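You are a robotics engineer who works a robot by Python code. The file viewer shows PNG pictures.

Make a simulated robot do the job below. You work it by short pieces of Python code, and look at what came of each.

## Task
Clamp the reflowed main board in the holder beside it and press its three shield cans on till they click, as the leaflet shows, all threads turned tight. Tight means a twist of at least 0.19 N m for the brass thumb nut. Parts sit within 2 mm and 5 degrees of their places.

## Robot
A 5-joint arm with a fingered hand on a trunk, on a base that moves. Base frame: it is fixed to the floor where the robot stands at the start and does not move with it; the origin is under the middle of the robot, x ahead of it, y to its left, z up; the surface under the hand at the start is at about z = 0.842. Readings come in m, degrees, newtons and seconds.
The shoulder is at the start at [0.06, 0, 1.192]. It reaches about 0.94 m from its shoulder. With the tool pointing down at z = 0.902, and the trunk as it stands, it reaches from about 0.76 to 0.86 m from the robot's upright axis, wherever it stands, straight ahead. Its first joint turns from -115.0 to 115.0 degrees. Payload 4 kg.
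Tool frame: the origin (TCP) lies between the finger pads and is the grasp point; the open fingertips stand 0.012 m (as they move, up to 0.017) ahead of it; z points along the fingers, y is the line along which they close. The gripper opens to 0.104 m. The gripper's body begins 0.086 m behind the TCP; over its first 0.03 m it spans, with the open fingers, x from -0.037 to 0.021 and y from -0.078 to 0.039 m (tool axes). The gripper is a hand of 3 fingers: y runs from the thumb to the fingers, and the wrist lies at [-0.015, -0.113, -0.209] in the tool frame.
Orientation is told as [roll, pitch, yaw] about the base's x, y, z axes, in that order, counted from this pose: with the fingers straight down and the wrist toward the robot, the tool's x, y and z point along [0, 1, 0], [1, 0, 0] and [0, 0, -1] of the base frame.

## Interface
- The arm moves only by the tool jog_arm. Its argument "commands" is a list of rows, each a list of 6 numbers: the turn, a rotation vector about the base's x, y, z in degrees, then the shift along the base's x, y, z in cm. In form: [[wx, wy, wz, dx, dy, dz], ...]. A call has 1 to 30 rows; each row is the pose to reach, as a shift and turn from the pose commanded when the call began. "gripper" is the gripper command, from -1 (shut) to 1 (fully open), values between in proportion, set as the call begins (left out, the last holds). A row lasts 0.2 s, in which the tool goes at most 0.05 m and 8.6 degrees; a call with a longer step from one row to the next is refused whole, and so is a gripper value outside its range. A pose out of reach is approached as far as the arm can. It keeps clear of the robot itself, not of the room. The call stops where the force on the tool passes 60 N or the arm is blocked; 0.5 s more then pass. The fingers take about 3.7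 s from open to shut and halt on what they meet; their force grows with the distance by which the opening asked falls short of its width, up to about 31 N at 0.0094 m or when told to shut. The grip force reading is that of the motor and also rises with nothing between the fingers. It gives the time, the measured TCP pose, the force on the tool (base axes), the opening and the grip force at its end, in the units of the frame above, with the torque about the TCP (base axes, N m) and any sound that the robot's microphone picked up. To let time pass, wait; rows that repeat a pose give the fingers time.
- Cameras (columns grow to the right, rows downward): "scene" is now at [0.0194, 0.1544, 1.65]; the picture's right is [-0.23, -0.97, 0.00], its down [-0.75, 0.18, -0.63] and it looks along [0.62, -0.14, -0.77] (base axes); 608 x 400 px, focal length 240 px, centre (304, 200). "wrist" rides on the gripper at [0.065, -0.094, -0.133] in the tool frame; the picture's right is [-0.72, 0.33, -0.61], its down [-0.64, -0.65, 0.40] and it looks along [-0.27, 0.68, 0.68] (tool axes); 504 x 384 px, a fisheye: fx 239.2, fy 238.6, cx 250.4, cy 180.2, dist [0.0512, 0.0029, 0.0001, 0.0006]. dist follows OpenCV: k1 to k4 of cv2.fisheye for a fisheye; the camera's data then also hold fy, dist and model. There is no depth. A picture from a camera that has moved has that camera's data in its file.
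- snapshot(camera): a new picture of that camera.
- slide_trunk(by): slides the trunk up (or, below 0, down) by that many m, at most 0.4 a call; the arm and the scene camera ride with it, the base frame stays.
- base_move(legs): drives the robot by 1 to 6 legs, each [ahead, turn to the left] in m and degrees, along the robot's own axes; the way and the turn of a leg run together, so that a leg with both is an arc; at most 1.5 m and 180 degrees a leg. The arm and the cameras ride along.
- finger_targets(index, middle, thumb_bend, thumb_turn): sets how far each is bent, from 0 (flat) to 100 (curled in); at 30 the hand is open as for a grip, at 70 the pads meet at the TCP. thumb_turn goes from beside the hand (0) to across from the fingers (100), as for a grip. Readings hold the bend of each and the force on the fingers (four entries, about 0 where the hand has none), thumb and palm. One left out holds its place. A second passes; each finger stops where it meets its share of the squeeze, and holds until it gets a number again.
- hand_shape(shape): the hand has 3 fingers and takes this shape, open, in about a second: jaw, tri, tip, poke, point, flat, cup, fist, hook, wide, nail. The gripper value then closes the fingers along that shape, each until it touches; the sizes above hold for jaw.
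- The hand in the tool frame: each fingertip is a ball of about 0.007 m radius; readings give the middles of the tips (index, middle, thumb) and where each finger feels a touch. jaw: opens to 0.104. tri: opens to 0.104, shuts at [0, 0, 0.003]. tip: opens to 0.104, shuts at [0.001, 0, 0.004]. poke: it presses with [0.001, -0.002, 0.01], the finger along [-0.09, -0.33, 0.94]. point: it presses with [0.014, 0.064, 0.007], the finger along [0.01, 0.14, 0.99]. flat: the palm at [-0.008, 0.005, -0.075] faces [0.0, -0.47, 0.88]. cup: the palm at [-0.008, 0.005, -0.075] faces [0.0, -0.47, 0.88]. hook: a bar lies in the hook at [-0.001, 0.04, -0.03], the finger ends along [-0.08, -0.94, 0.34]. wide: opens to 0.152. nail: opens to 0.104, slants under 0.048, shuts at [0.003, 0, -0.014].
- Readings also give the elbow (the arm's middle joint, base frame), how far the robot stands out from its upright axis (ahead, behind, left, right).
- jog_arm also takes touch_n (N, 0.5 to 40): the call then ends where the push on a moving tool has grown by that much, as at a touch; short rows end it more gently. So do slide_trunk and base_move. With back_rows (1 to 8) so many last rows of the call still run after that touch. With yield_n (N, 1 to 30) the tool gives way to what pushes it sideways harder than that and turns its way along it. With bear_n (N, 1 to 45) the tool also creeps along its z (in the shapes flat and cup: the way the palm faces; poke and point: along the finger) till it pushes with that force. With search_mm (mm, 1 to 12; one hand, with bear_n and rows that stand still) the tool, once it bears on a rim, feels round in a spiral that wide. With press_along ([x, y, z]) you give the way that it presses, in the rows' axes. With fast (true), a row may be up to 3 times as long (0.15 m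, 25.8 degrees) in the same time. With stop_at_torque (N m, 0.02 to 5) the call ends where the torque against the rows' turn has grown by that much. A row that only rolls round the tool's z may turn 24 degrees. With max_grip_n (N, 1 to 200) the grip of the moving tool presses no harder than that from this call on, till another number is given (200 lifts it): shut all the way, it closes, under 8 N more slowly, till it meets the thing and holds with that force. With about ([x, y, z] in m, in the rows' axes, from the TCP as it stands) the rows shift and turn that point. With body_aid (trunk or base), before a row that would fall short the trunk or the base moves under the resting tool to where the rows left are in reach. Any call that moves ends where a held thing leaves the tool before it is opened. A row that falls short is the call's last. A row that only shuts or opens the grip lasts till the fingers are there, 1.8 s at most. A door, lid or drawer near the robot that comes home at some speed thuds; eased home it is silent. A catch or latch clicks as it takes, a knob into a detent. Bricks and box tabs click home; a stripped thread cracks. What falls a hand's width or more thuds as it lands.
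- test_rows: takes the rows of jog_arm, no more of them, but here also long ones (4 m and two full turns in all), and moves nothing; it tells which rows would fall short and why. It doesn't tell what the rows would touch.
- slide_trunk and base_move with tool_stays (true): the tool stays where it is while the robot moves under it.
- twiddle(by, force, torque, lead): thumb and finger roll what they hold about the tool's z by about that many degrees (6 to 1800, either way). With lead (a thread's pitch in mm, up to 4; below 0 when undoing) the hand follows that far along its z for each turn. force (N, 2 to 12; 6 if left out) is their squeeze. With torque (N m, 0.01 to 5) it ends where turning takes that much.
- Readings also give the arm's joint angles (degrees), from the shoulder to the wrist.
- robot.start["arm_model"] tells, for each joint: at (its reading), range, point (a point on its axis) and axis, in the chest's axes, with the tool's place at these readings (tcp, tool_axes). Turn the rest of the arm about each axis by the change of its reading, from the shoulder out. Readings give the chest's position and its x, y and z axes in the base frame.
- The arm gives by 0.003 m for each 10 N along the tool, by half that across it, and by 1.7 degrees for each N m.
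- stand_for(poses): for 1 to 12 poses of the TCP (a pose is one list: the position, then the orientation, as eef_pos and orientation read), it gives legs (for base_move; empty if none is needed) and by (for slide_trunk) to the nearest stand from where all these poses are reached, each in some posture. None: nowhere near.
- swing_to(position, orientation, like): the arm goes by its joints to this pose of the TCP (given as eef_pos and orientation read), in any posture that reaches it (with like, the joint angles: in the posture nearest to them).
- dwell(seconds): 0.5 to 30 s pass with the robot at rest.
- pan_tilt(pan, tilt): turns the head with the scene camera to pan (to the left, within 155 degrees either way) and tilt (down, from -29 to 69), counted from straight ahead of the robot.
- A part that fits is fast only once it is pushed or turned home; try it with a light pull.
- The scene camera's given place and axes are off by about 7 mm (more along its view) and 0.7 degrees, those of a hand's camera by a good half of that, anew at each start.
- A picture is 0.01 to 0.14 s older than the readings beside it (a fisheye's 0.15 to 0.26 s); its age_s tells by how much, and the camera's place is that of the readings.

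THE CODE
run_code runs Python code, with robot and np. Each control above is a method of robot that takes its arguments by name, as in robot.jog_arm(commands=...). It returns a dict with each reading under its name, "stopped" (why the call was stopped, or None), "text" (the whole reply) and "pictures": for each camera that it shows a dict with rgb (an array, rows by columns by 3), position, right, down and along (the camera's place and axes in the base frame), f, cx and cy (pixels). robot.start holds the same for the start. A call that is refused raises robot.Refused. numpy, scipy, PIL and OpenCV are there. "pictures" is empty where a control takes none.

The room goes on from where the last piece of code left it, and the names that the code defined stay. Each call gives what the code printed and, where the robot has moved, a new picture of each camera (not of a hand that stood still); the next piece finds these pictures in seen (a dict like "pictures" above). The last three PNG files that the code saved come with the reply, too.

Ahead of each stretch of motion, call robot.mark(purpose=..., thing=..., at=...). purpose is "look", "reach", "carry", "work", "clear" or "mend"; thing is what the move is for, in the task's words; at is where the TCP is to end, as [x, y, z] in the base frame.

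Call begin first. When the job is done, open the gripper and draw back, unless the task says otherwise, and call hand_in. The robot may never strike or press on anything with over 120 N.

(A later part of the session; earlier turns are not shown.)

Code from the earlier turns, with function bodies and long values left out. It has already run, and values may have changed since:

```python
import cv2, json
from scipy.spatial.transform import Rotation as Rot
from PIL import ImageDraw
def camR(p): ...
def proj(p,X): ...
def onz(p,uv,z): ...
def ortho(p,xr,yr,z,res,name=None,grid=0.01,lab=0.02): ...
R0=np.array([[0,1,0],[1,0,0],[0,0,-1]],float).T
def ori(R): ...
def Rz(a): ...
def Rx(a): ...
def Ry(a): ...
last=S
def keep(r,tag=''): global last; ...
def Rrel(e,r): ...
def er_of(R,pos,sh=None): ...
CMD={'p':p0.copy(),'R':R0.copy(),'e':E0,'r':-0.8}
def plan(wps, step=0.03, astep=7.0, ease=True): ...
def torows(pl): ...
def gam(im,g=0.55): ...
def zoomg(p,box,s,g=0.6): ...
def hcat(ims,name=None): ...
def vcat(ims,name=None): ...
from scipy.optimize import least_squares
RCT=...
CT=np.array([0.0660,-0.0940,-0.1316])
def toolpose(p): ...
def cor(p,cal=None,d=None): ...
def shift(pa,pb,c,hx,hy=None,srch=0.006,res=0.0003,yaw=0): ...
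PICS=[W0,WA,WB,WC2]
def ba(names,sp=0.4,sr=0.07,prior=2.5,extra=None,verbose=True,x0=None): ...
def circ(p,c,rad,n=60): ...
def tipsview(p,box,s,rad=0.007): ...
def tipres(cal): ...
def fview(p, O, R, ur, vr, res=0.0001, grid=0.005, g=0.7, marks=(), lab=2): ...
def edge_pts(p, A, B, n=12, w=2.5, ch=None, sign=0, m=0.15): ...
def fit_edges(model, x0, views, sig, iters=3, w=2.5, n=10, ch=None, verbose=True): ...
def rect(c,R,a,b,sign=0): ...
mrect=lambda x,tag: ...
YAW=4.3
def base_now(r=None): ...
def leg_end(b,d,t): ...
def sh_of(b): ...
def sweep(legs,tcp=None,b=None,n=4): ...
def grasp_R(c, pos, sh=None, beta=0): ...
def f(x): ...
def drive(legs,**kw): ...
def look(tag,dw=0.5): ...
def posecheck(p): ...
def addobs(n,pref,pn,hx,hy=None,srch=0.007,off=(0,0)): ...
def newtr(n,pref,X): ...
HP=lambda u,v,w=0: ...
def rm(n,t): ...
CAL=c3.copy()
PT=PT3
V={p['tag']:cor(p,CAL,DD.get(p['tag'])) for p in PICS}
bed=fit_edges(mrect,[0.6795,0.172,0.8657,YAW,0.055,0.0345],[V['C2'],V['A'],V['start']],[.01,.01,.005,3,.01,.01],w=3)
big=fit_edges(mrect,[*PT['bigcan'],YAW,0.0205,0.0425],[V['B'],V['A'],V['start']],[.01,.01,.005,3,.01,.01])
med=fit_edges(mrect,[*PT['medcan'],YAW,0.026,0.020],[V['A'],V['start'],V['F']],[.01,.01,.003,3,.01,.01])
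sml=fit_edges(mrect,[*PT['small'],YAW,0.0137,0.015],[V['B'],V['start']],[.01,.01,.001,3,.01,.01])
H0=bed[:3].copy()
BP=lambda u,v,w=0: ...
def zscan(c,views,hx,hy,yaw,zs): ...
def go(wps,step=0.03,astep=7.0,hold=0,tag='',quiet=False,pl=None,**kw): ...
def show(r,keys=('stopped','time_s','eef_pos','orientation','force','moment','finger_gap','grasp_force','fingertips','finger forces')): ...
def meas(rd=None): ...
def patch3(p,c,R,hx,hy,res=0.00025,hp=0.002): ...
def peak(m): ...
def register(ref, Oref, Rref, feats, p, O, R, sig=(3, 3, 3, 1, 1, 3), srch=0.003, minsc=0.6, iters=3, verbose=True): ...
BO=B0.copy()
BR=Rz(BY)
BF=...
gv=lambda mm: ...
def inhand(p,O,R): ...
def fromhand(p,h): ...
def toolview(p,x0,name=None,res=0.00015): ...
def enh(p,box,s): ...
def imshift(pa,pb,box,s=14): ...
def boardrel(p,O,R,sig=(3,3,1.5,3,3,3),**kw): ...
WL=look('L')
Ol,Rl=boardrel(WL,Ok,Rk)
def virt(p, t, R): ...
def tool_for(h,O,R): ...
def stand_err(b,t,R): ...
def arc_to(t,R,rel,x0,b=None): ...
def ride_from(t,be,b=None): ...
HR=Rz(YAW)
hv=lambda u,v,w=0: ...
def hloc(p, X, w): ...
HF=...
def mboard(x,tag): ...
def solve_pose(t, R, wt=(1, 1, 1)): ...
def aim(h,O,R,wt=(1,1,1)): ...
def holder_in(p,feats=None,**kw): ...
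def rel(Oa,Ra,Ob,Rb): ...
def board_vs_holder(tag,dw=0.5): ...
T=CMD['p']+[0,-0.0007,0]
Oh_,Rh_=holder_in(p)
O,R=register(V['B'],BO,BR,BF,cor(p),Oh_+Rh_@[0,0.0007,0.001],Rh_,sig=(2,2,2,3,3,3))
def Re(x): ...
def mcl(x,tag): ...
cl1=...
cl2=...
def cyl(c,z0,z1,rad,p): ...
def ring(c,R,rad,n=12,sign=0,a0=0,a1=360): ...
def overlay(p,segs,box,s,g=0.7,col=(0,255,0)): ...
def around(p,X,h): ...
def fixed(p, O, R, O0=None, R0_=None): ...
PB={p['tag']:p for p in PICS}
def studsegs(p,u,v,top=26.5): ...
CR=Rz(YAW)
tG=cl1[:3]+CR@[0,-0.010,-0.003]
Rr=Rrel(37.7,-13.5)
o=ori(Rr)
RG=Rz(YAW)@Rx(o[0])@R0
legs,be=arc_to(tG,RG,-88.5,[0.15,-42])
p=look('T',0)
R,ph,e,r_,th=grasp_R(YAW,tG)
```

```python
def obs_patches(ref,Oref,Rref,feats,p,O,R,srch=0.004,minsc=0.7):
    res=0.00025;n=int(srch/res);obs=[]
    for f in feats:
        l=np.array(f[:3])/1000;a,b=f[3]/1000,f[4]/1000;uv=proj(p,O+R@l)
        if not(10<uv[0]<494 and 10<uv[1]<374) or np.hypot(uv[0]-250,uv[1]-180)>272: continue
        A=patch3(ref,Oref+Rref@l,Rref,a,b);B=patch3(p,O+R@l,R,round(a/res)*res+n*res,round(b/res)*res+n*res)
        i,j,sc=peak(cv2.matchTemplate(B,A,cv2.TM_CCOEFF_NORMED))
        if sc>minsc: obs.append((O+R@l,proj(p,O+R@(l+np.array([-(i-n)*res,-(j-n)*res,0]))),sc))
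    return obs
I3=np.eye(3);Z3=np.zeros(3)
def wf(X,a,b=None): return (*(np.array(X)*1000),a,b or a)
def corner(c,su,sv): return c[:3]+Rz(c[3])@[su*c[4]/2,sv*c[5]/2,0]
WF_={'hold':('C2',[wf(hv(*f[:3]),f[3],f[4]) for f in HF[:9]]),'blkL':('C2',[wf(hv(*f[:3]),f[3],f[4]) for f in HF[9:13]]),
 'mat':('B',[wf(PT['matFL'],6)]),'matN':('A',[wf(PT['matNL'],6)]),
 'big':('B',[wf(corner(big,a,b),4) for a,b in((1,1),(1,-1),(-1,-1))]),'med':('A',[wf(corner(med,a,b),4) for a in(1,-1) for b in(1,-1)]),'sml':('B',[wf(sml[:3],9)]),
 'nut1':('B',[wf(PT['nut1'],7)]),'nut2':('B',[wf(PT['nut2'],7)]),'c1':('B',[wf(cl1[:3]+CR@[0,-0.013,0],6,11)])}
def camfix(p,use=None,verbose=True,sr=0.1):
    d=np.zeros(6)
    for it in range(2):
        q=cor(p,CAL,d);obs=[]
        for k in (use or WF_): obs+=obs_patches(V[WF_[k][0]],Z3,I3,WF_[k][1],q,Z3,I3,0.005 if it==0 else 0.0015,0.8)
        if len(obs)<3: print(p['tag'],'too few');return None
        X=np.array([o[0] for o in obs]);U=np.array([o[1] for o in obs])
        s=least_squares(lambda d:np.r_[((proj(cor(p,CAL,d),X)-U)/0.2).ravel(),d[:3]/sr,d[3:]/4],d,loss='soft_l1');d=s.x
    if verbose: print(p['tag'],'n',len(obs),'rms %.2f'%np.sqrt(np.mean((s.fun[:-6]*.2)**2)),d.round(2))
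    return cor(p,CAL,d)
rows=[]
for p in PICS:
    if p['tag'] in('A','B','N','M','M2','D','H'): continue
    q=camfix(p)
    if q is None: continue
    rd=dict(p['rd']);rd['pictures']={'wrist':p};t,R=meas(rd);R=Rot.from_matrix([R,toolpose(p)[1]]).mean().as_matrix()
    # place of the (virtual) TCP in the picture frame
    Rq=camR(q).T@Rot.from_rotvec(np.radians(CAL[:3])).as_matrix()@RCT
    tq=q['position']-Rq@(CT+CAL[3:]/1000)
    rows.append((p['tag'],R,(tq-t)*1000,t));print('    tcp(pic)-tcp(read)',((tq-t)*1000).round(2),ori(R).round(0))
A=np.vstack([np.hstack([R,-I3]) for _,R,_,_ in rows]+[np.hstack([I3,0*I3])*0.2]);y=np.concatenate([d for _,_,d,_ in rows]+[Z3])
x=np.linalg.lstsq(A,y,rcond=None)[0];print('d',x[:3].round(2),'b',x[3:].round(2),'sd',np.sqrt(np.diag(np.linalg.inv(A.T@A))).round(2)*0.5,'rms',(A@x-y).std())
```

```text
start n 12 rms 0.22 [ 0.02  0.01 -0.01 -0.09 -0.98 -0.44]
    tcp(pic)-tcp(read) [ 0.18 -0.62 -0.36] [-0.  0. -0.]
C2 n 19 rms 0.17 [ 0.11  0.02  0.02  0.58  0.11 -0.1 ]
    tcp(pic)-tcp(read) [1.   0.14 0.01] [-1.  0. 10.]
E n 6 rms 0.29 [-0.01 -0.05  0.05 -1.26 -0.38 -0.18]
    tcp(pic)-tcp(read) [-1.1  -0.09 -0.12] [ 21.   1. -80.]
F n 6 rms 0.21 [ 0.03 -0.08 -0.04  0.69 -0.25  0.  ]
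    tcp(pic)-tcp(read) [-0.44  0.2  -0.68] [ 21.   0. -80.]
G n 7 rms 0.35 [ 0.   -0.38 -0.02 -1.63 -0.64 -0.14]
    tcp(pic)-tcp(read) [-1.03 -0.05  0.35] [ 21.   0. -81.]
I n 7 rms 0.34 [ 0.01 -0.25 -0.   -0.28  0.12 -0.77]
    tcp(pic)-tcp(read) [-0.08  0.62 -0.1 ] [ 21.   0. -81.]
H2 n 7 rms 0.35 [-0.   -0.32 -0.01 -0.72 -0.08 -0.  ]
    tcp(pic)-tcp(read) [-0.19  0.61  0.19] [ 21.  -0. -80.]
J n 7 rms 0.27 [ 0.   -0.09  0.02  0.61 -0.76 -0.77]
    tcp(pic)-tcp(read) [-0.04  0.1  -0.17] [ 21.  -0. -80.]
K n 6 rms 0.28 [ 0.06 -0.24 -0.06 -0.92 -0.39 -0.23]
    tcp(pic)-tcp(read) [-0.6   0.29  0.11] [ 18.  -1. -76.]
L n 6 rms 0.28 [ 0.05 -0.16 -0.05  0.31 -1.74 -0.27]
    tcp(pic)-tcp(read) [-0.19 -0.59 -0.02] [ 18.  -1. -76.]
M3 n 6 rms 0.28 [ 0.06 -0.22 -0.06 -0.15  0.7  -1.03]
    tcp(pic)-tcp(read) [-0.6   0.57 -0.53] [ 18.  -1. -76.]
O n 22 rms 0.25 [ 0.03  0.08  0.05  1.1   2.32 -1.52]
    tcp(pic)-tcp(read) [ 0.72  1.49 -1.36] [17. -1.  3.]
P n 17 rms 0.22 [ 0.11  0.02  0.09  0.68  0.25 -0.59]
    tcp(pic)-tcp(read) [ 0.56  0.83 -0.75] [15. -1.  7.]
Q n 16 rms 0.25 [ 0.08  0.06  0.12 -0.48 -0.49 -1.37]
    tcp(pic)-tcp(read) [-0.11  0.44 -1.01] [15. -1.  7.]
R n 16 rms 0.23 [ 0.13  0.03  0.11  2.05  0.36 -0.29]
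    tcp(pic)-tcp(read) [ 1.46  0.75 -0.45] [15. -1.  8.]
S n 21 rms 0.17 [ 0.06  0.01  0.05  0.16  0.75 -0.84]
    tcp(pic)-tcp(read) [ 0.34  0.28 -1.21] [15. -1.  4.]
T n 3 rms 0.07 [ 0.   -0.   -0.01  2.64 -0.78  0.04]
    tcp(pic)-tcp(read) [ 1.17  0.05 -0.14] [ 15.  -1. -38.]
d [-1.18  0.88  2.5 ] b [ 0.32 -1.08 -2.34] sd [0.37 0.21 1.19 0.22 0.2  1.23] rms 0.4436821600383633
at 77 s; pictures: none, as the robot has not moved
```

```python
V['L']=cor(WL);V['T']=camfix(PICS[-1],verbose=False)
bb=np.array([0.3,-1.05,-2.15])/1000
for k in V: V[k]=dict(V[k]);V[k]['position']=V[k]['position']+bb
H0=H0+bb;BO=BO+bb;Ol=Ol+bb
PT={k:v+bb for k,v in PT.items()}
for a in(bed,big,med,sml,cl1,cl2): a[:3]+=bb
WF_={k:(r0,[(*(np.array(f[:3])+bb*1000),*f[3:]) for f in fs]) for k,(r0,fs) in WF_.items()}
CAL=CAL+[0,0,0,-1.15,0.95,2.3]
print(CAL,H0,cl1)
tG=cl1[:3]+CR@[-0.0015,-0.010,-0.0025]
R,ph,e,r_,th=grasp_R(YAW,tG)
r=go([(tG[0],tG[1]-0.02,0.900,e,r_),(tG[0],tG[1],0.884,e,r_)],0.02,gripper=gv(24))
p=look('U');posecheck(p);q=camfix(p,['mat','matN','big','med','sml','nut1','nut2','hold'])
def tcp_of(q):
    Rq=camR(q).T@Rot.from_rotvec(np.radians(CAL[:3])).as_matrix()@RCT;return q['position']-Rq@(CT+CAL[3:]/1000),Rq
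t,R=tcp_of(q);print(t,'tips in clamp frame',[(CR.T@(t+R@np.array(k)-cl1[:3])*1000).round(1) for k in last['fingertips']])
overlay(q,mcl(cl1,'')+mcl(cl2,''),(170,180,310,320),7).save('a.png')
```

```text
[ 0.03360583  0.04326861  0.24254553 -0.40906222  4.73045286  2.42821327] [0.68003904 0.17067345 0.86369657] [ 7.44726878e-01 -7.05862994e-02  8.62676438e-01  4.46010744e+00
  1.62993791e-02  5.09187547e-02 -1.75240868e-05]
stopped None | time_s 81.6 | eef_pos [0.7451, -0.0825, 0.8817] | orientation [-8.4, 0.1, 4.3] | force [0.4, 0.6, 0.8] | moment [0.03, -0.01, 0.0] | finger_gap 0.0251 | grasp_force 0.0 | fingertips [[0.0063, 0.0185, 0.0041], [-0.011, 0.0204, 0.0036], [-0.0001, -0.02, 0.0027]] | finger forces [0.0, 0.1, 0.0, 0.1, 0.0, 0.1]
  cmd [ 0.744  -0.0807  0.884 ] [-8.23 -0.    4.3 ] meas [ 0.7435 -0.0828  0.8822]
U cam [ 0.7441 -0.0824  0.8828] [-8.35  0.26  4.32] | eef [0.7453, -0.0825, 0.8815] [-8.5, 0.2, 4.3] | fk [ 0.7433 -0.083   0.8831] [-8.39  0.11  4.31] | cmd (array([ 0.744 , -0.0807,  0.884 ]), array([-8.23, -0.  ,  4.3 ]))
U n 10 rms 0.27 [-0.03  0.09  0.    0.13  0.26  0.5 ]
[ 0.74409238 -0.08222619  0.88325068] tips in clamp frame [array([17.7, -6.1, 15.2]), array([ 17.3, -22.6,  18.4]), array([-21.5, -12.1,  18. ])]
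at 82 s; pictures: scene, wrist, a.png
```

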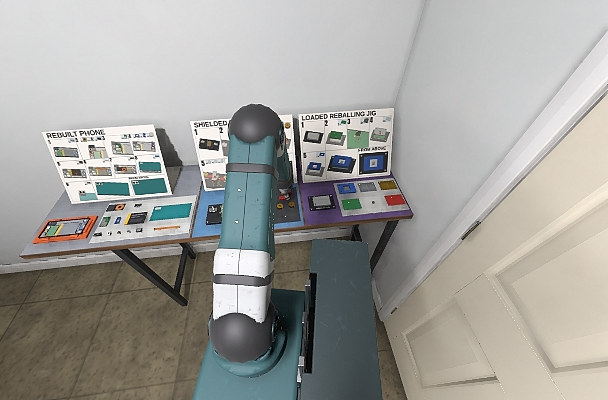

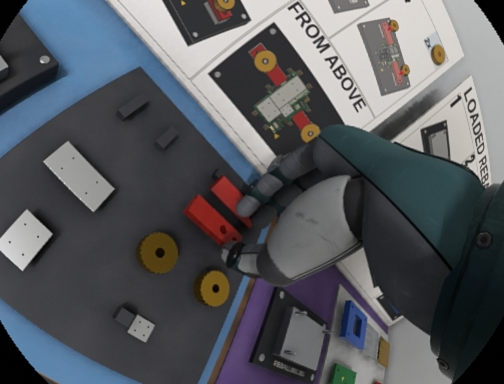

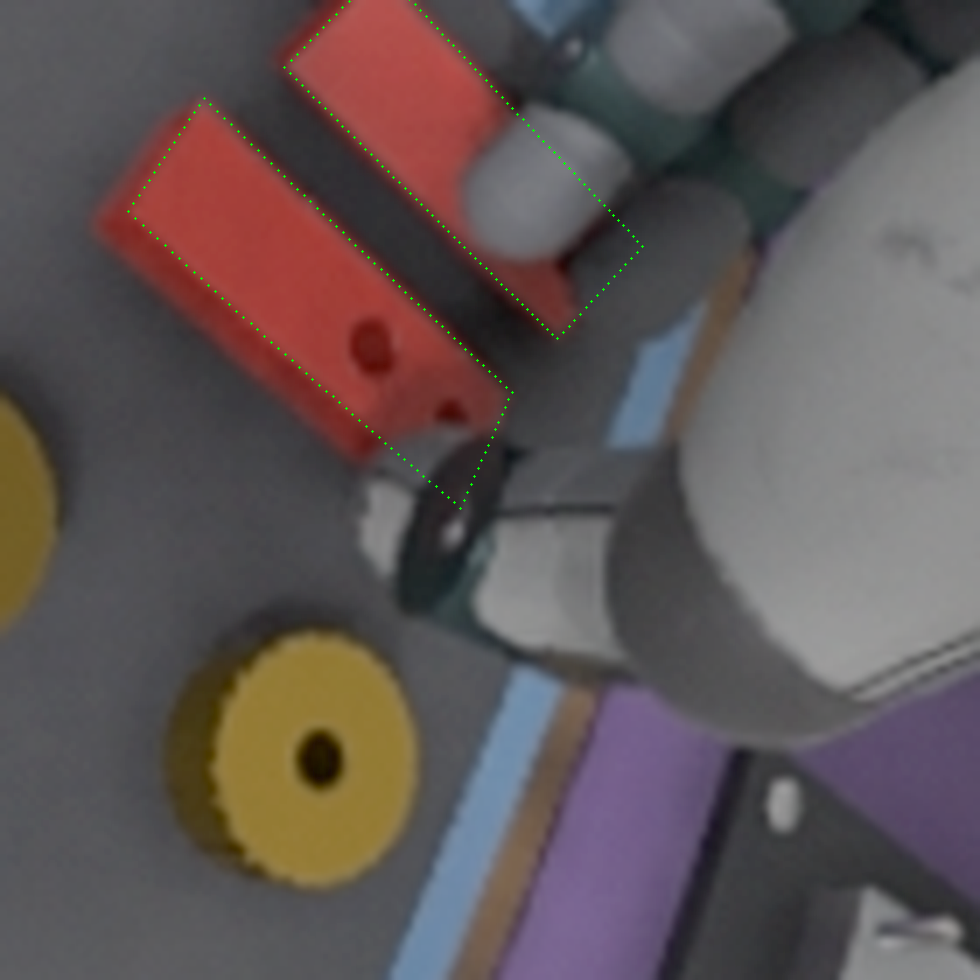

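```python
CMD['p']=t.copy()
T=t+CR@[-0.0003,0.0025,0]
r=go([(T[0],T[1],0.877),(T[0],T[1],0.8607)],0.004,touch_n=3)
if not r['stopped']:
    T=CMD['p']+CR@[0.0016,0,0]
    r=go([tuple(T)],hold=1,gripper=-1,max_grip_n=10)
    WV=look('V');show(last)
    robot.mark(purpose='carry',thing='red clamp',at=[0.688,0.227,0.873])
    r=go([(T[0],T[1],0.868),(T[0],T[1],0.89)],0.008)
    WW=look('W');show(last)
    hcat([enh(WV,(170,170,310,310),5),enh(WW,(170,170,310,310),5)],'a.png')
```

```text
stopped None | time_s 84.0 | eef_pos [0.7437, -0.08, 0.861] | orientation [-8.2, 0.2, 4.4] | force [-0.2, 0.4, 0.3] | moment [-0.01, 0.02, -0.01] | finger_gap 0.0239 | grasp_force 0.1 | fingertips [[0.0062, 0.0192, 0.0044], [-0.0106, 0.0188, 0.0036], [-0.0001, -0.02, 0.0027]] | finger forces [0.0, 0.0, 0.0, 0.0, 0.0, 0.0]
  cmd [ 0.7436 -0.0798  0.8607] [-8.23 -0.    4.39] meas [ 0.7435 -0.0806  0.8608]
stopped None | time_s 84.9 | eef_pos [0.7455, -0.0782, 0.8602] | orientation [-8.2, 0.1, 4.4] | force [0.5, -0.2, -0.3] | moment [0.01, -0.03, 0.02] | finger_gap 0.0131 | grasp_force 10.7 | fingertips [[0.006, 0.012, 0.0041], [-0.0113, 0.0129, 0.0037], [0.0002, -0.015, 0.0031]] | finger forces [2.6, 1.6, 0.1, 0.0, 3.4, 0.0]
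  extra: {'touch': [[0.006, 0.0079, 0.004], [-0.0096, 0.0077, 0.0062], [-0.001, -0.0087, 0.0037]]}
  cmd [ 0.7452 -0.0796  0.8607] [-8.23 -0.    4.42] meas [ 0.7445 -0.0793  0.8602]
stopped None | time_s 85.4 | eef_pos [0.7452, -0.0782, 0.8598] | orientation [-8.2, 0.1, 4.4] | force [0.6, -0.2, -0.7] | moment [-0.03, 0.01, 0.0] | finger_gap 0.013 | grasp_force 10.0 | fingertips [[0.0067, 0.0117, 0.0036], [-0.0109, 0.0133, 0.003], [-0.0005, -0.0134, 0.0028]] | finger forces [5.8, 3.2, 0.0, 0.0, 8.5, 0.0]
  extra: {'mean force': [0.12, -0.24, -0.03], 'touch': [[0.0073, 0.0065, 0.0044], [-0.0114, 0.0083, 0.0038], [0.0005, -0.009, 0.0032]]}
stopped None | time_s 86.5 | eef_pos [0.7452, -0.0803, 0.8898] | orientation [-8.2, 0.1, 4.4] | force [-0.8, 0.8, -0.2] | moment [0.0, 0.0, 0.0] | finger_gap 0.0136 | grasp_force 9.7 | fingertips [[0.0067, 0.0117, 0.0036], [-0.0109, 0.0133, 0.003], [0.001, -0.0137, 0.002]] | finger forces [6.5, 2.5, 0.0, 0.1, 9.0, 0.0]
  extra: {'touch': [[0.0063, 0.0067, 0.0042], [-0.0107, 0.0078, 0.003], [0.001, -0.0091, 0.0032]]}
  cmd [ 0.7452 -0.0796  0.89  ] [-8.23 -0.    4.41] meas [ 0.7449 -0.0801  0.8905]
stopped None | time_s 87.0 | eef_pos [0.7454, -0.0803, 0.8895] | orientation [-8.2, 0.1, 4.4] | force [0.5, -0.2, -0.3] | moment [0.03, 0.02, 0.01] | finger_gap 0.0137 | grasp_force 9.6 | fingertips [[0.0067, 0.0117, 0.0036], [-0.0109, 0.0133, 0.003], [0.001, -0.0137, 0.002]] | finger forces [6.5, 2.6, 0.0, 0.0, 9.0, 0.1]
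  extra: {'mean force': [-0.01, -0.09, 0.12], 'touch': [[0.007, 0.0068, 0.0036], [-0.0106, 0.0067, 0.0036], [0.0015, -0.0091, 0.002]]}
at 87 s; pictures: scene, wrist, a.png
```

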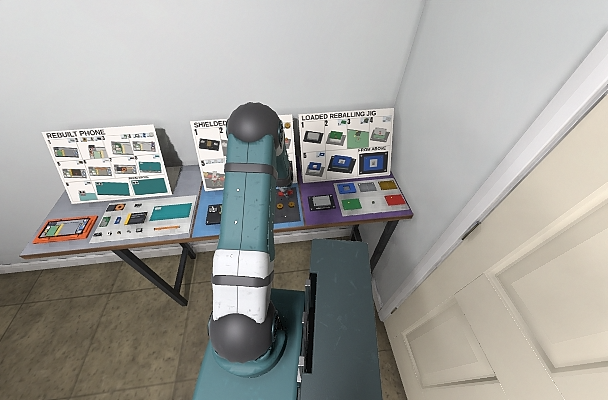

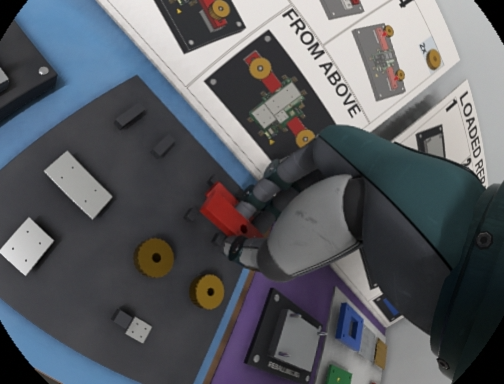

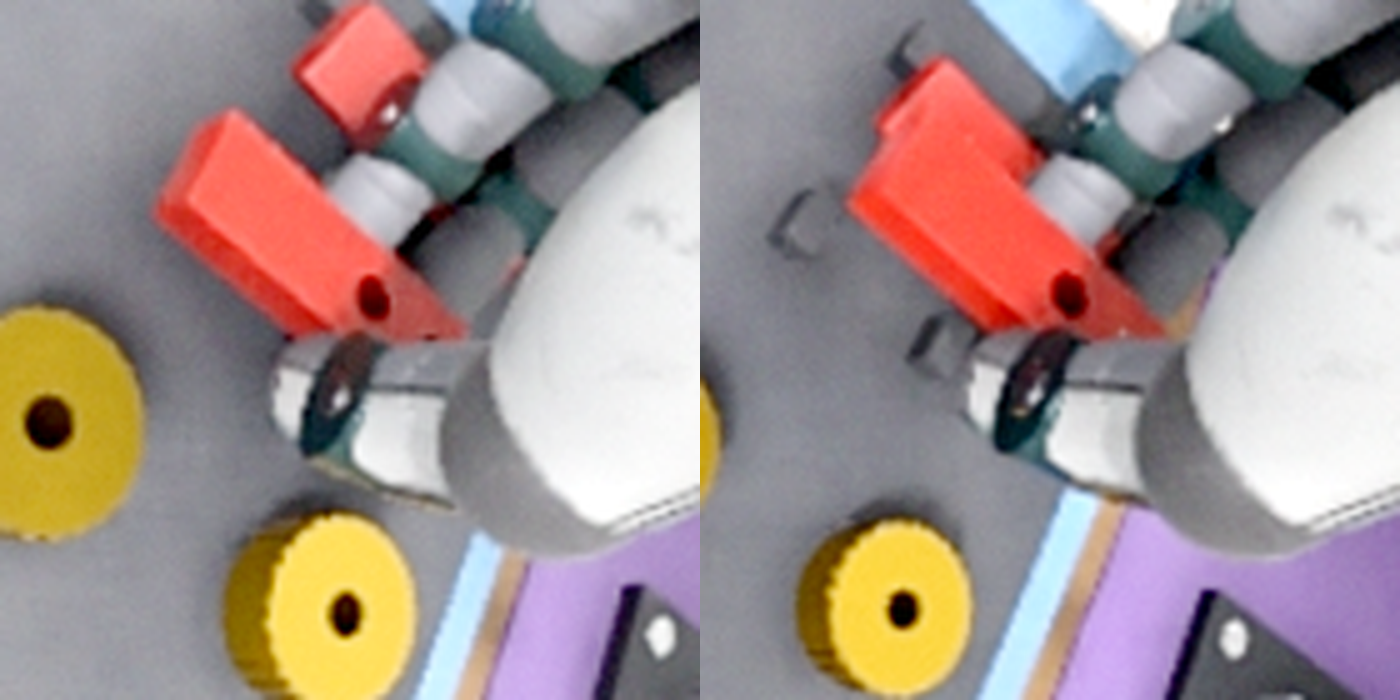

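```python
CW,CL_,CH=0.0162,0.0510,0.009
def clampsegs(O,R,p,h=None,full=False,hole=0.0032):
    h=h or CH;P=lambda u,v,w=0:O+R@[u,v,w];a=CW/2;b=CL_/2;RC=(1,0,0)
    s=[(P(a,b),P(a,-b),1,RC,14),(P(-a,0.0),P(-a,b),1,RC,8),(P(-a,b),P(a,b),1,RC,6),(P(-a,0.002,-h),P(-a,b,-h),1,(1,-.5,-.5),8),(P(-a,b,-h),P(a,b,-h),1,(1,-.5,-.5),6)]
    s+=[(x[0],x[1],-1,RC,1) for x in ring(P(0,-0.0065),R,hole,14)]
    return s
qU=camfix(PB.get('U') or [p for p in PICS if p['tag']=='U'][0],['mat','matN','big','med','sml','nut1','nut2','hold'])
x=fit_edges(lambda x,tag:clampsegs(x[:3],Re(x[3:6]),None,x[6],hole=x[7]),[*cl1[:3],0,0,YAW,0.009,0.0032],[qU],[.001,.001,.0003,.01,.01,.5,.003,.001],w=2)
CH=x[6];HOLE=x[7];xU=x
qV=camfix(WV,['mat','matN','big','med','sml','nut1','nut2','hold'])
def fitclamp(q,O,R,sig=(2,2,0.5,2,2,2),w=2):
    mk=lambda x:(O+x[:3]/1000,Rot.from_rotvec(np.radians(x[3:6])).as_matrix()@R)
    x=fit_edges(lambda x,tag:clampsegs(*mk(x),None,hole=HOLE),np.zeros(6),[q],sig,w=w)
    O,R=mk(x);print('  clamp',O.round(4),Rot.from_matrix(R).as_euler('xyz',degrees=True).round(2));return O,R
Oc,Rc=fitclamp(qV,cl1[:3],CR,(2,2,0.3,0.5,0.5,3))
t,R=tcp_of(qV);hC=(R.T@(Oc-t),R.T@Rc);print('hole in tool',(hC[0]+hC[1]@[0,-0.0065,0]).round(4))
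hcat([overlay(qU,clampsegs(x[:3],Re(x[3:6]),None,hole=HOLE),(175,180,265,270),7),overlay(qV,clampsegs(Oc,Rc,None,hole=HOLE),(185,180,275,270),7)],'a.png')
SL=(12.1,52.0);SR=(4.1,-51.9)
def clamp_goal(side,w):   # clamp frame (top middle) with its underside w mm over the bed's level
    u,v=SL if side=='L' else SR;R=Rz(YAW+(180 if side=='L' else 0))
    return hv(u,v,w+CH*1000)-R@[0,-0.0065,0],R
tP,RP=tool_for(hC,*clamp_goal('L',1));print(tP,ori(RP))
legs,be=arc_to(tP,RP,-85,[0.3,0]);print(er_of(RP,tP,sh_of(be)))
e1,r1,_=er_of(RP,tP,sh_of(be))
rd=ride_from([tP[0],tP[1],0.925],be);sweep(legs,rd,n=2);print(rd)
wps=[(0.725,-0.078,0.93,30,0),(0.69,-0.076,0.95,0,77),(*rd,e1,r1)]
print(len(plan(wps,0.03,7.5)))
r=robot.test_rows(commands=torows(plan(wps,0.03,7.5))[-30:]);print(r['text'])
```

```text
U n 10 rms 0.27 [-0.03  0.09  0.    0.13  0.26  0.5 ]
n 56 rms px 0.14 x [0.7448, -0.0706, 0.8624, 0.0, -0.0002, 4.4485, 0.0073, 0.0032] sd [0.0002, 0.0001, 0.0003, 0.01, 0.01, 0.1705, 0.0001, 0.0001]
V n 10 rms 0.37 [-0.    0.19 -0.01  1.54 -0.16 -0.13]
n 56 rms px 0.22 x [-2.0576, 0.4693, 0.2799, 0.1454, 0.9551, 3.1578] sd [0.2283, 0.1423, 0.2925, 0.3125, 0.4325, 0.2648]
  clamp [ 0.7427 -0.0701  0.863 ] [0.24 0.94 7.46]
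hole in tool [ 0.0026 -0.0013 -0.0022]
[0.68686813 0.22629008 0.87012241] [  -8.49624458   -0.62202758 -178.74041989]
arc [ 0.339 -6.802] end [ 0.227  0.251 75.318] err,rel,rho [  0.    -85.      0.569]
(np.float64(-38.432556755289056), np.float64(166.25222482839632), np.float64(-9.681821698334833))
base [ 0.189  0.086 78.719] tcp [0.649 0.089 0.925] leg 0.683 edge 0.390
base [ 0.227  0.251 75.318] tcp [0.687 0.226 0.925] leg 0.532 edge 0.339
[ 0.62027011 -0.05108961  0.925     ]
28
every row is in reach
fingertips at the last pose, as now bent (base frame): [[0.609, -0.058, 0.92], [0.606, -0.041, 0.924], [0.634, -0.049, 0.923]]
at 87 s; pictures: scene, wrist, a.png
```

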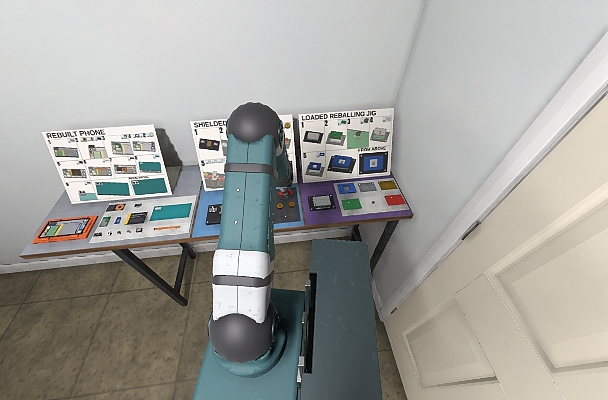

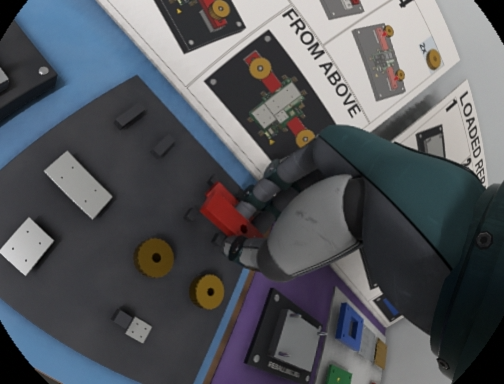

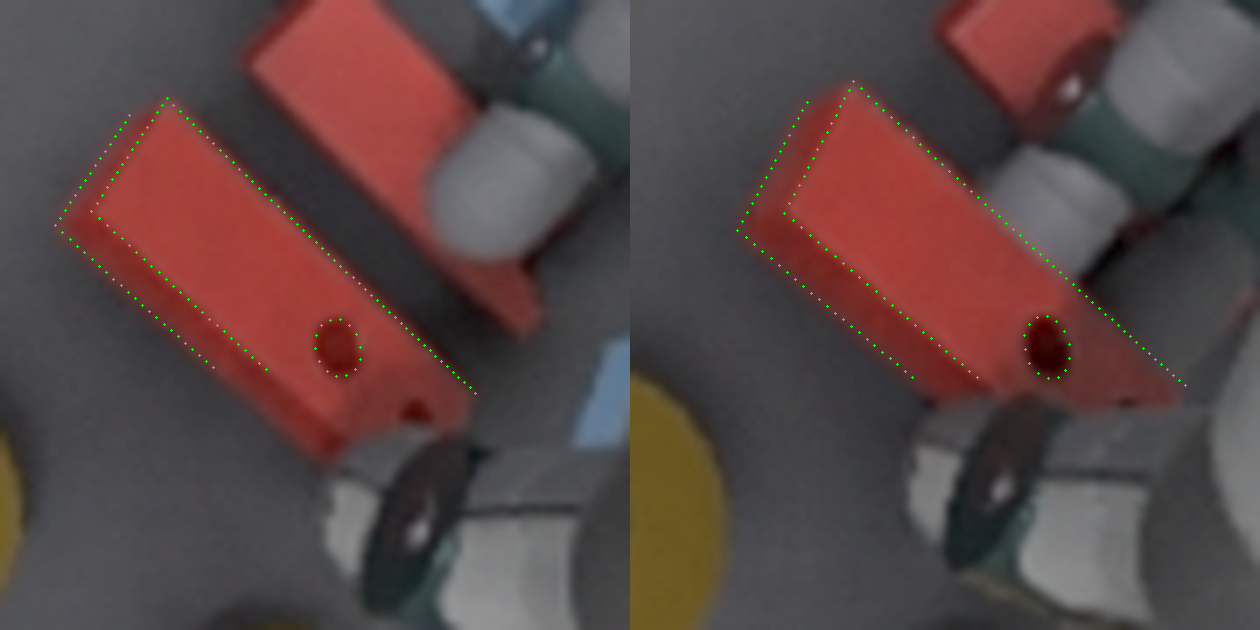

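```python
r=go(wps,0.03,7.5)
p=look('X',0);posecheck(p)
def clamp_inhand(p,h,sig=(1.5,1.5,0.4,3,3,3)):
    t,R=tcp_of(qV);q=virt(p,t,R);O,Rr=fitclamp(q,t+R@h[0],R@h[1],sig)
    return (R.T@(O-t),R.T@Rr),overlay(q,clampsegs(O,Rr,None,hole=HOLE),(185,180,275,270),7)
hC2,im=clamp_inhand(p,hC);im.save('a.png')
tP,RP=tool_for(hC2,*clamp_goal('L',1));print(tP,ori(RP))
legs,be=arc_to(tP,RP,-85,[0.3,0]);print(er_of(RP,tP,sh_of(be)));sweep(legs,n=3)
```

```text
stopped None | time_s 92.9 | eef_pos [0.621, -0.0507, 0.9245] | orientation [-8.6, -0.9, -171.9] | force [-0.3, -0.7, 0.8] | moment [0.04, -0.01, -0.03] | finger_gap 0.0126 | grasp_force 9.5 | fingertips [[0.0054, 0.0119, 0.0038], [-0.0103, 0.013, 0.0024], [-0.0005, -0.0139, 0.0023]] | finger forces [6.2, 2.6, 0.0, 0.1, 8.9, 0.0]
  extra: {'touch': [[0.0051, 0.0062, 0.004], [-0.0104, 0.0083, 0.0031], [-0.0004, -0.0093, 0.0024]]}
  cmd [ 0.6203 -0.0511  0.925 ] [  -8.5    -0.62 -171.94] meas [ 0.6194 -0.0509  0.9245]
X cam [ 0.6211 -0.0496  0.9262] [  -8.47   -0.83 -172.  ] | eef [0.621, -0.0507, 0.9245] [-8.6, -0.9, -171.9] | fk [ 0.6184 -0.051   0.9245] [  -8.58   -0.89 -171.9 ] | cmd (array([ 0.6203, -0.0511,  0.925 ]), array([  -8.5 ,   -0.62, -171.94]))
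n 47 rms px 0.22 x [0.2943, -0.3054, -0.1538, -0.5258, 0.8779, -1.1184] sd [0.256, 0.1671, 0.3382, 0.7672, 0.4494, 0.4622]
  clamp [ 0.743  -0.0704  0.8628] [-0.17  1.87  6.33]
[0.68694363 0.22592243 0.87022472] [  -8.06710945   -1.53825406 -177.61960287]
arc [ 0.324 -4.941] end [ 0.219  0.237 77.18 ] err,rel,rho [ -0.   -85.     0.58]
(np.float64(-39.2545389164068), np.float64(167.19270641543974), np.float64(-7.820384596903951))
base [1.7700e-01 2.5000e-02 8.0473e+01] tcp [0.637 0.042 0.925] leg 0.739 edge 0.406
base [ 0.196  0.131 78.826] tcp [0.657 0.135 0.925] leg 0.642 edge 0.379
base [ 0.219  0.237 77.18 ] tcp [0.679 0.228 0.925] leg 0.548 edge 0.348
at 93 s; pictures: scene, wrist, a.png
```

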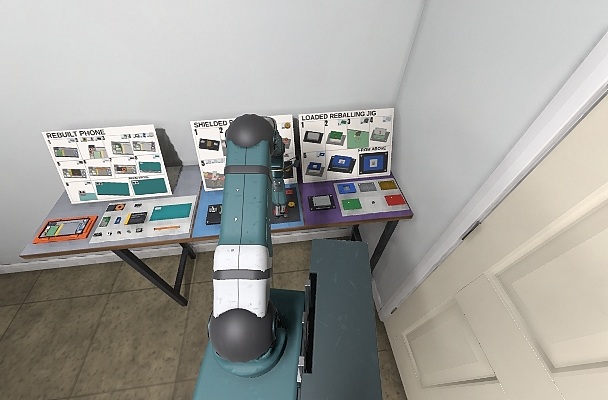

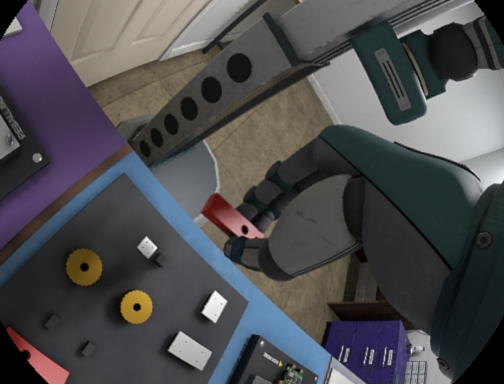

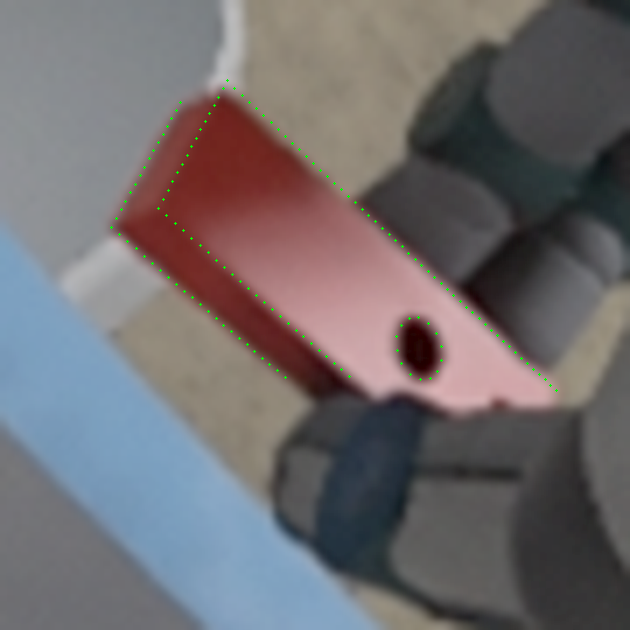

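```python
WX=p;qX=cor(WX)
for uv in((146,163),(190,213),(290,312)): print(onz(qX,uv,0.842).round(3))
def clampsegs(O,R,p,h=None,full=False,hole=0.0032):
    h=h or CH;P=lambda u,v,w=0:O+R@[u,v,w];a=CW/2;b=CL_/2;RC=(1,0,0);K=(1,-.6,-.4)
    s=[(P(a,b),P(a,-0.018),1,K,14),(P(-a,0.002,-h),P(-a,b,-h),1,K,8),(P(-a,b,-h),P(a,b,-h),1,K,6),(P(a,b,-h),P(a,b),1,K,2)]
    s+=[(P(-a,0.0),P(-a,b),1,RC,8),(P(-a,b),P(a,b),0,RC,6)]
    s+=[(x[0],x[1],-1,RC,1) for x in ring(P(0,-0.0065),R,hole,14)]
    return s
fitclamp(qU,cl1[:3],CR,(2,2,0.3,3,3,3))
ims=[]
for pp in(WV,WW,WX):
    hh,im=clamp_inhand(pp,hC);ims.append(im.crop((50,30,520,500)))
hC2=hh;hcat(ims,'a.png')
tP,RP=tool_for(hC2,*clamp_goal('L',1));print(tP,ori(RP))
legs,be=arc_to(tP,RP,-96,[0.3,0]);print(er_of(RP,tP,sh_of(be)));sweep(legs,n=3)
```

```text
[ 0.595 -0.132  0.842]
[ 0.591 -0.066  0.842]
[0.581 0.129 0.842]
n 58 rms px 0.19 x [0.195, -0.1073, -0.5535, -0.1753, -0.4223, 0.0503] sd [0.2572, 0.1534, 0.3853, 0.5188, 0.4872, 0.3289]
  clamp [ 0.7449 -0.0707  0.8621] [-0.21 -0.41  4.35]
n 58 rms px 0.19 x [-0.0233, -0.0541, -0.0493, -0.2679, 1.1917, -0.1028] sd [0.2138, 0.137, 0.2722, 0.3671, 0.4125, 0.2782]
  clamp [ 0.7426 -0.0702  0.8629] [0.13 2.15 7.35]
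n 55 rms px 0.19 x [0.3314, 0.5776, -0.5962, -2.3066, 0.9243, -2.3259] sd [0.2976, 0.1928, 0.3854, 0.5487, 0.4803, 0.3782]
  clamp [ 0.743  -0.0695  0.8624] [-1.95  2.11  5.08]
n 58 rms px 0.25 x [1.0976, -0.8254, -1.181, -2.5008, 1.1634, -1.7626] sd [0.2869, 0.1869, 0.3735, 0.4771, 0.4525, 0.3042]
  clamp [ 0.7438 -0.0709  0.8618] [-2.11  2.38  5.63]
[0.68765369 0.22533868 0.87095026] [  -6.1423333    -2.00492875 -176.98746887]
arc [0.299 9.159] end [ 0.178  0.217 91.279] err,rel,rho [  0.    -96.      0.634]
(np.float64(-39.41565417399655), np.float64(170.30576133867137), np.float64(-4.720700518227939))
base [1.7200e-01 1.8000e-02 8.5173e+01] tcp [0.629 0.072 0.925] leg 0.749 edge 0.412
base [ 0.177  0.117 88.226] tcp [0.631 0.196 0.925] leg 0.665 edge 0.399
base [ 0.178  0.217 91.279] tcp [0.627 0.32  0.925] leg 0.591 edge 0.391
at 93 s; pictures: a.png
```

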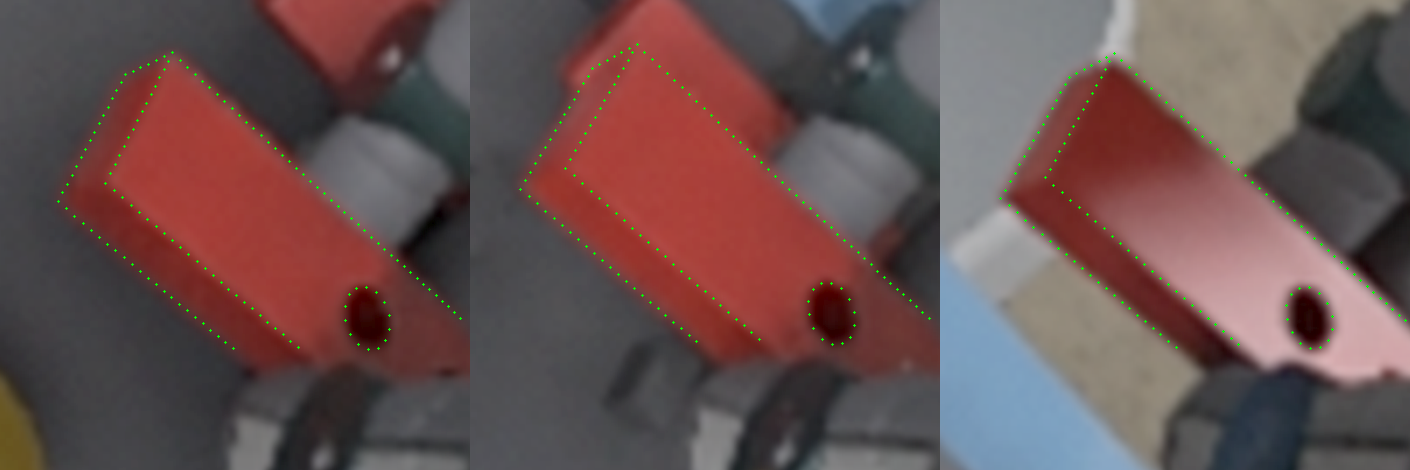

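```python
t,R=tcp_of(qV);Rm_=Re([-1.3,1.8,5.7]);hole=np.array([0.7430,-0.0704,0.8627])+Re([-0.17,1.87,6.33])@[0,-0.0065,0]
hC2=(R.T@(hole-Rm_@[0,-0.0065,0]-t),R.T@Rm_)
tP,RP=tool_for(hC2,*clamp_goal('L',1))
legs,be=arc_to(tP,RP,-93,[0.3,0])
r=drive(legs)
print(stand_err(base_now(),tP,RP))
t,e,r_=aim(hC2,*clamp_goal('L',29))
r=go([(t[0],t[1],0.915,e,r_),(*t,e,r_)],0.015)
p=look('Y');posecheck(p)
Oh_,Rh_=holder_in(p);q=fixed(p,Oh_,Rh_)
tq,Rq=tcp_of(q);Oc,Rc=fitclamp(q,*fromhand((tq,Rq),hC2),(1.5,1.5,0.3,3,3,3))
print('hole',rel(H0,HR,Oc+Rc@[0,-0.0065,0],Rc))
overlay(q,clampsegs(Oc,Rc,None)+studsegs(q,*SL,22.5),(150,170,300,320),7).save('a.png')
```

```text
arc [0.308 5.01 ] end [ 0.19   0.225 87.131] err,rel,rho [  0.    -93.      0.617]
stopped None | time_s 95.1 | eef_pos [0.6455, 0.2964, 0.9252] | orientation [-8.7, -0.7, -167.0] | force [-0.3, 0.6, -0.5] | moment [0.02, 0.0, 0.03] | finger_gap 0.0129 | grasp_force 10.1 | fingertips [[0.0054, 0.0119, 0.0038], [-0.0103, 0.013, 0.0024], [0.0008, -0.0142, 0.0021]] | finger forces [6.5, 2.5, 0.0, 0.0, 9.0, 0.1]
  extra: {'touch': [[0.0048, 0.0067, 0.0035], [-0.0098, 0.0082, 0.0029], [-0.0003, -0.0101, 0.0028]]}
  base [ 0.1918  0.2261 86.9448] planned [ 0.1895  0.2249 87.1308] [0.1927, 0.2317, 87.2] [0.1918, 0.2261, 1.1922] cmd [0.6472 0.2951 0.925 ] [  -8.5    -0.62 -167.12]
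(np.float64(-0.13497121968651982), np.float64(-92.94896777197877), np.float64(0.6144058050275504))
aim [0.687  0.2259 0.8983] -38.98 168.76 err [ 0.08 -0.01 -0.08]
stopped None | time_s 97.1 | eef_pos [0.6858, 0.2263, 0.8975] | orientation [-7.3, -1.5, -176.8] | force [-0.1, -0.2, 0.2] | moment [0.0, 0.0, 0.03] | finger_gap 0.0129 | grasp_force 10.2 | fingertips [[0.0054, 0.0119, 0.0038], [-0.0103, 0.013, 0.0024], [0.0008, -0.0142, 0.0021]] | finger forces [6.5, 2.6, 0.0, 0.0, 9.0, 0.1]
  extra: {'touch': [[0.0055, 0.0077, 0.0037], [-0.0104, 0.0081, 0.0034], [0.0, -0.0094, 0.0035]]}
  cmd [0.687  0.2259 0.8983] [  -7.05   -1.43 -177.09] meas [0.6862 0.2261 0.8977]
Y cam [0.6846 0.2297 0.8985] [  -7.35   -1.43 -176.84] | eef [0.6857, 0.2264, 0.8976] [-7.3, -1.5, -176.8] | fk [0.6864 0.2268 0.8985] [  -7.28   -1.42 -176.77] | cmd (array([0.687 , 0.2259, 0.8983]), array([  -7.05,   -1.43, -177.09]))
n 11 rms 0.65 sc 0.80 d [ 1.56  1.39  1.51  0.17  0.05 -0.3 ] sd [0.15 0.1  0.22 0.17 0.15 0.11] O [0.6816 0.1721 0.8652] rpy [0.18 0.04 4.  ]
n 57 rms px 0.28 x [0.1036, -0.3377, 0.3397, -0.6321, -1.507, 0.5934] sd [0.2733, 0.161, 0.3307, 0.3902, 0.4355, 0.3412]
  clamp [0.6846 0.2192 0.8988] [   0.55    1.51 -174.63]
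hole (array([ 8.08, 54.53, 35.05]), array([   0.55,    1.51, -178.93]))
at 98 s; pictures: scene, wrist, a.png
```

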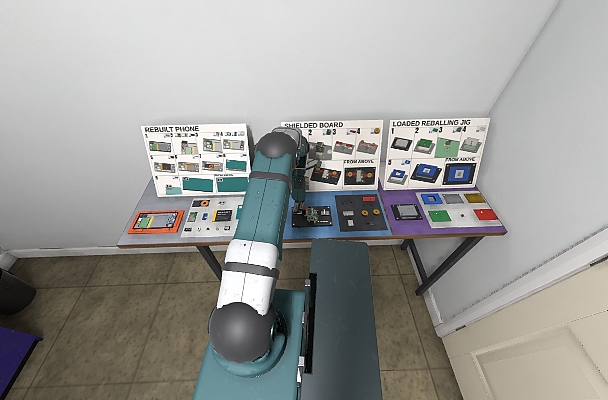

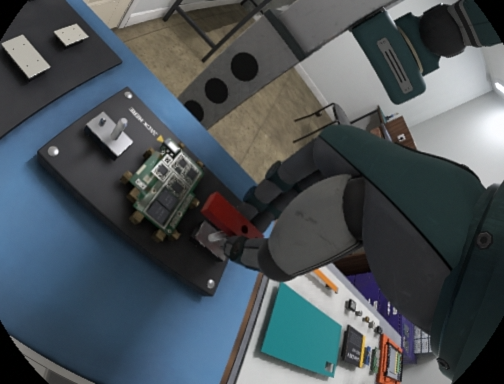

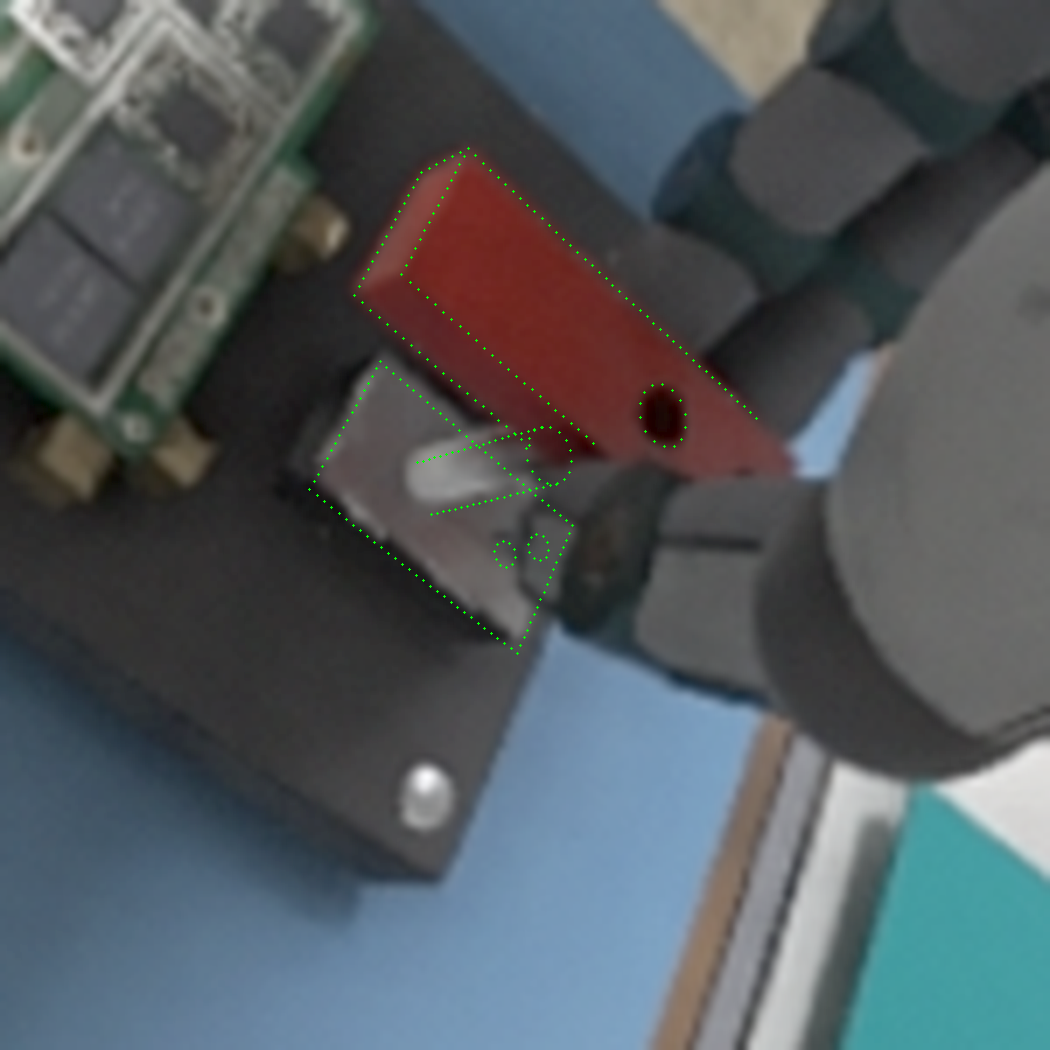

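```python
WY=p
BH=(hv(0.18,0.39,0.9),Rz(YAW+0.05))
def moved(q,O,R,O0,R0_):
    q=dict(q);D=R0_@R.T;q['position']=O0+D@(q['position']-O);q['right'],q['down'],q['along']=camR(q)@D.T;return q
V['Bb']=moved(V['B'],BO,BR,*BH);V['Lb']=moved(V['L'],Ol,Rl,*BH)
flat=[BF[i] for i in(0,1,2,4,5,6,7,8,9,10,11)]+[(7.5,-22,0.1,6,2.5),(-31,-16,0,2.5,5)]
WF_['board']=('Bb',[wf(BH[0]+BH[1]@np.array(f[:3])/1000,f[3],f[4]) for f in flat])
WF_['text']=('C2',[wf(hv(*f[:3]),f[3],f[4]) for f in HF[6:9]])
def platesegs():
    c=[np.array(f[:3]) for f in HF[:3]];u1,u0,v1,v0=c[0][0],c[1][0],(c[0][1]+c[1][1])/2,c[2][1]
    return rect(hv((u1+u0)/2,(v1+v0)/2,-7.5),YAW,(u1-u0)/1000,(v1-v0)/1000)
for use in (['board'],['board','text'],['board','text','big','med']):
    q=camfix(WY,use);tq,Rq=tcp_of(q);Oc,Rc=fromhand((tq,Rq),hC2);print(tq.round(4),'hole',rel(H0,HR,Oc+Rc@[0,-0.0065,0],Rc))
q=camfix(WY,['board','text'])
Oc,Rc=fitclamp(q,*fromhand(tcp_of(q),hC2),(1.5,1.5,0.3,3,3,3));print('hole',rel(H0,HR,Oc+Rc@[0,-0.0065,0],Rc))
overlay(q,clampsegs(Oc,Rc,None)+studsegs(q,*SL,22.5)+studsegs(q,*SR,22.5)+platesegs(),(30,80,280,305),5).save('a.png')
```

```text
Y n 9 rms 0.29 [ 0.   -0.05  0.01  0.02 -1.08 -1.09]
[0.6847 0.2286 0.8973] hole (array([10.08, 54.9 , 35.29]), array([-3.9000e-01,  8.0000e-02, -1.7983e+02]))
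Y n 11 rms 0.33 [-0.19 -0.   -0.11  0.4  -0.87 -0.52]
[0.6851 0.2286 0.8977] hole (array([10.5 , 54.87, 35.7 ]), array([-2.0000e-01,  1.0000e-02, -1.7994e+02]))
Y n 17 rms 0.33 [-0.52 -0.01 -0.21  0.41 -0.23 -0.3 ]
[0.6853 0.2288 0.8975] hole (array([10.67, 55.01, 35.48]), array([ 1.3000e-01, -0.0000e+00,  1.7996e+02]))
Y n 11 rms 0.33 [-0.19 -0.   -0.11  0.4  -0.87 -0.52]
n 57 rms px 0.28 x [0.1016, -0.3384, 0.3399, -0.6425, -1.5022, 0.5944] sd [0.2726, 0.1627, 0.3307, 0.3903, 0.4353, 0.3415]
  clamp [0.687  0.2194 0.8997] [   0.56    1.46 -175.04]
hole (array([10.51, 54.53, 35.96]), array([   0.56,    1.46, -179.34]))
at 98 s; pictures: a.png
```

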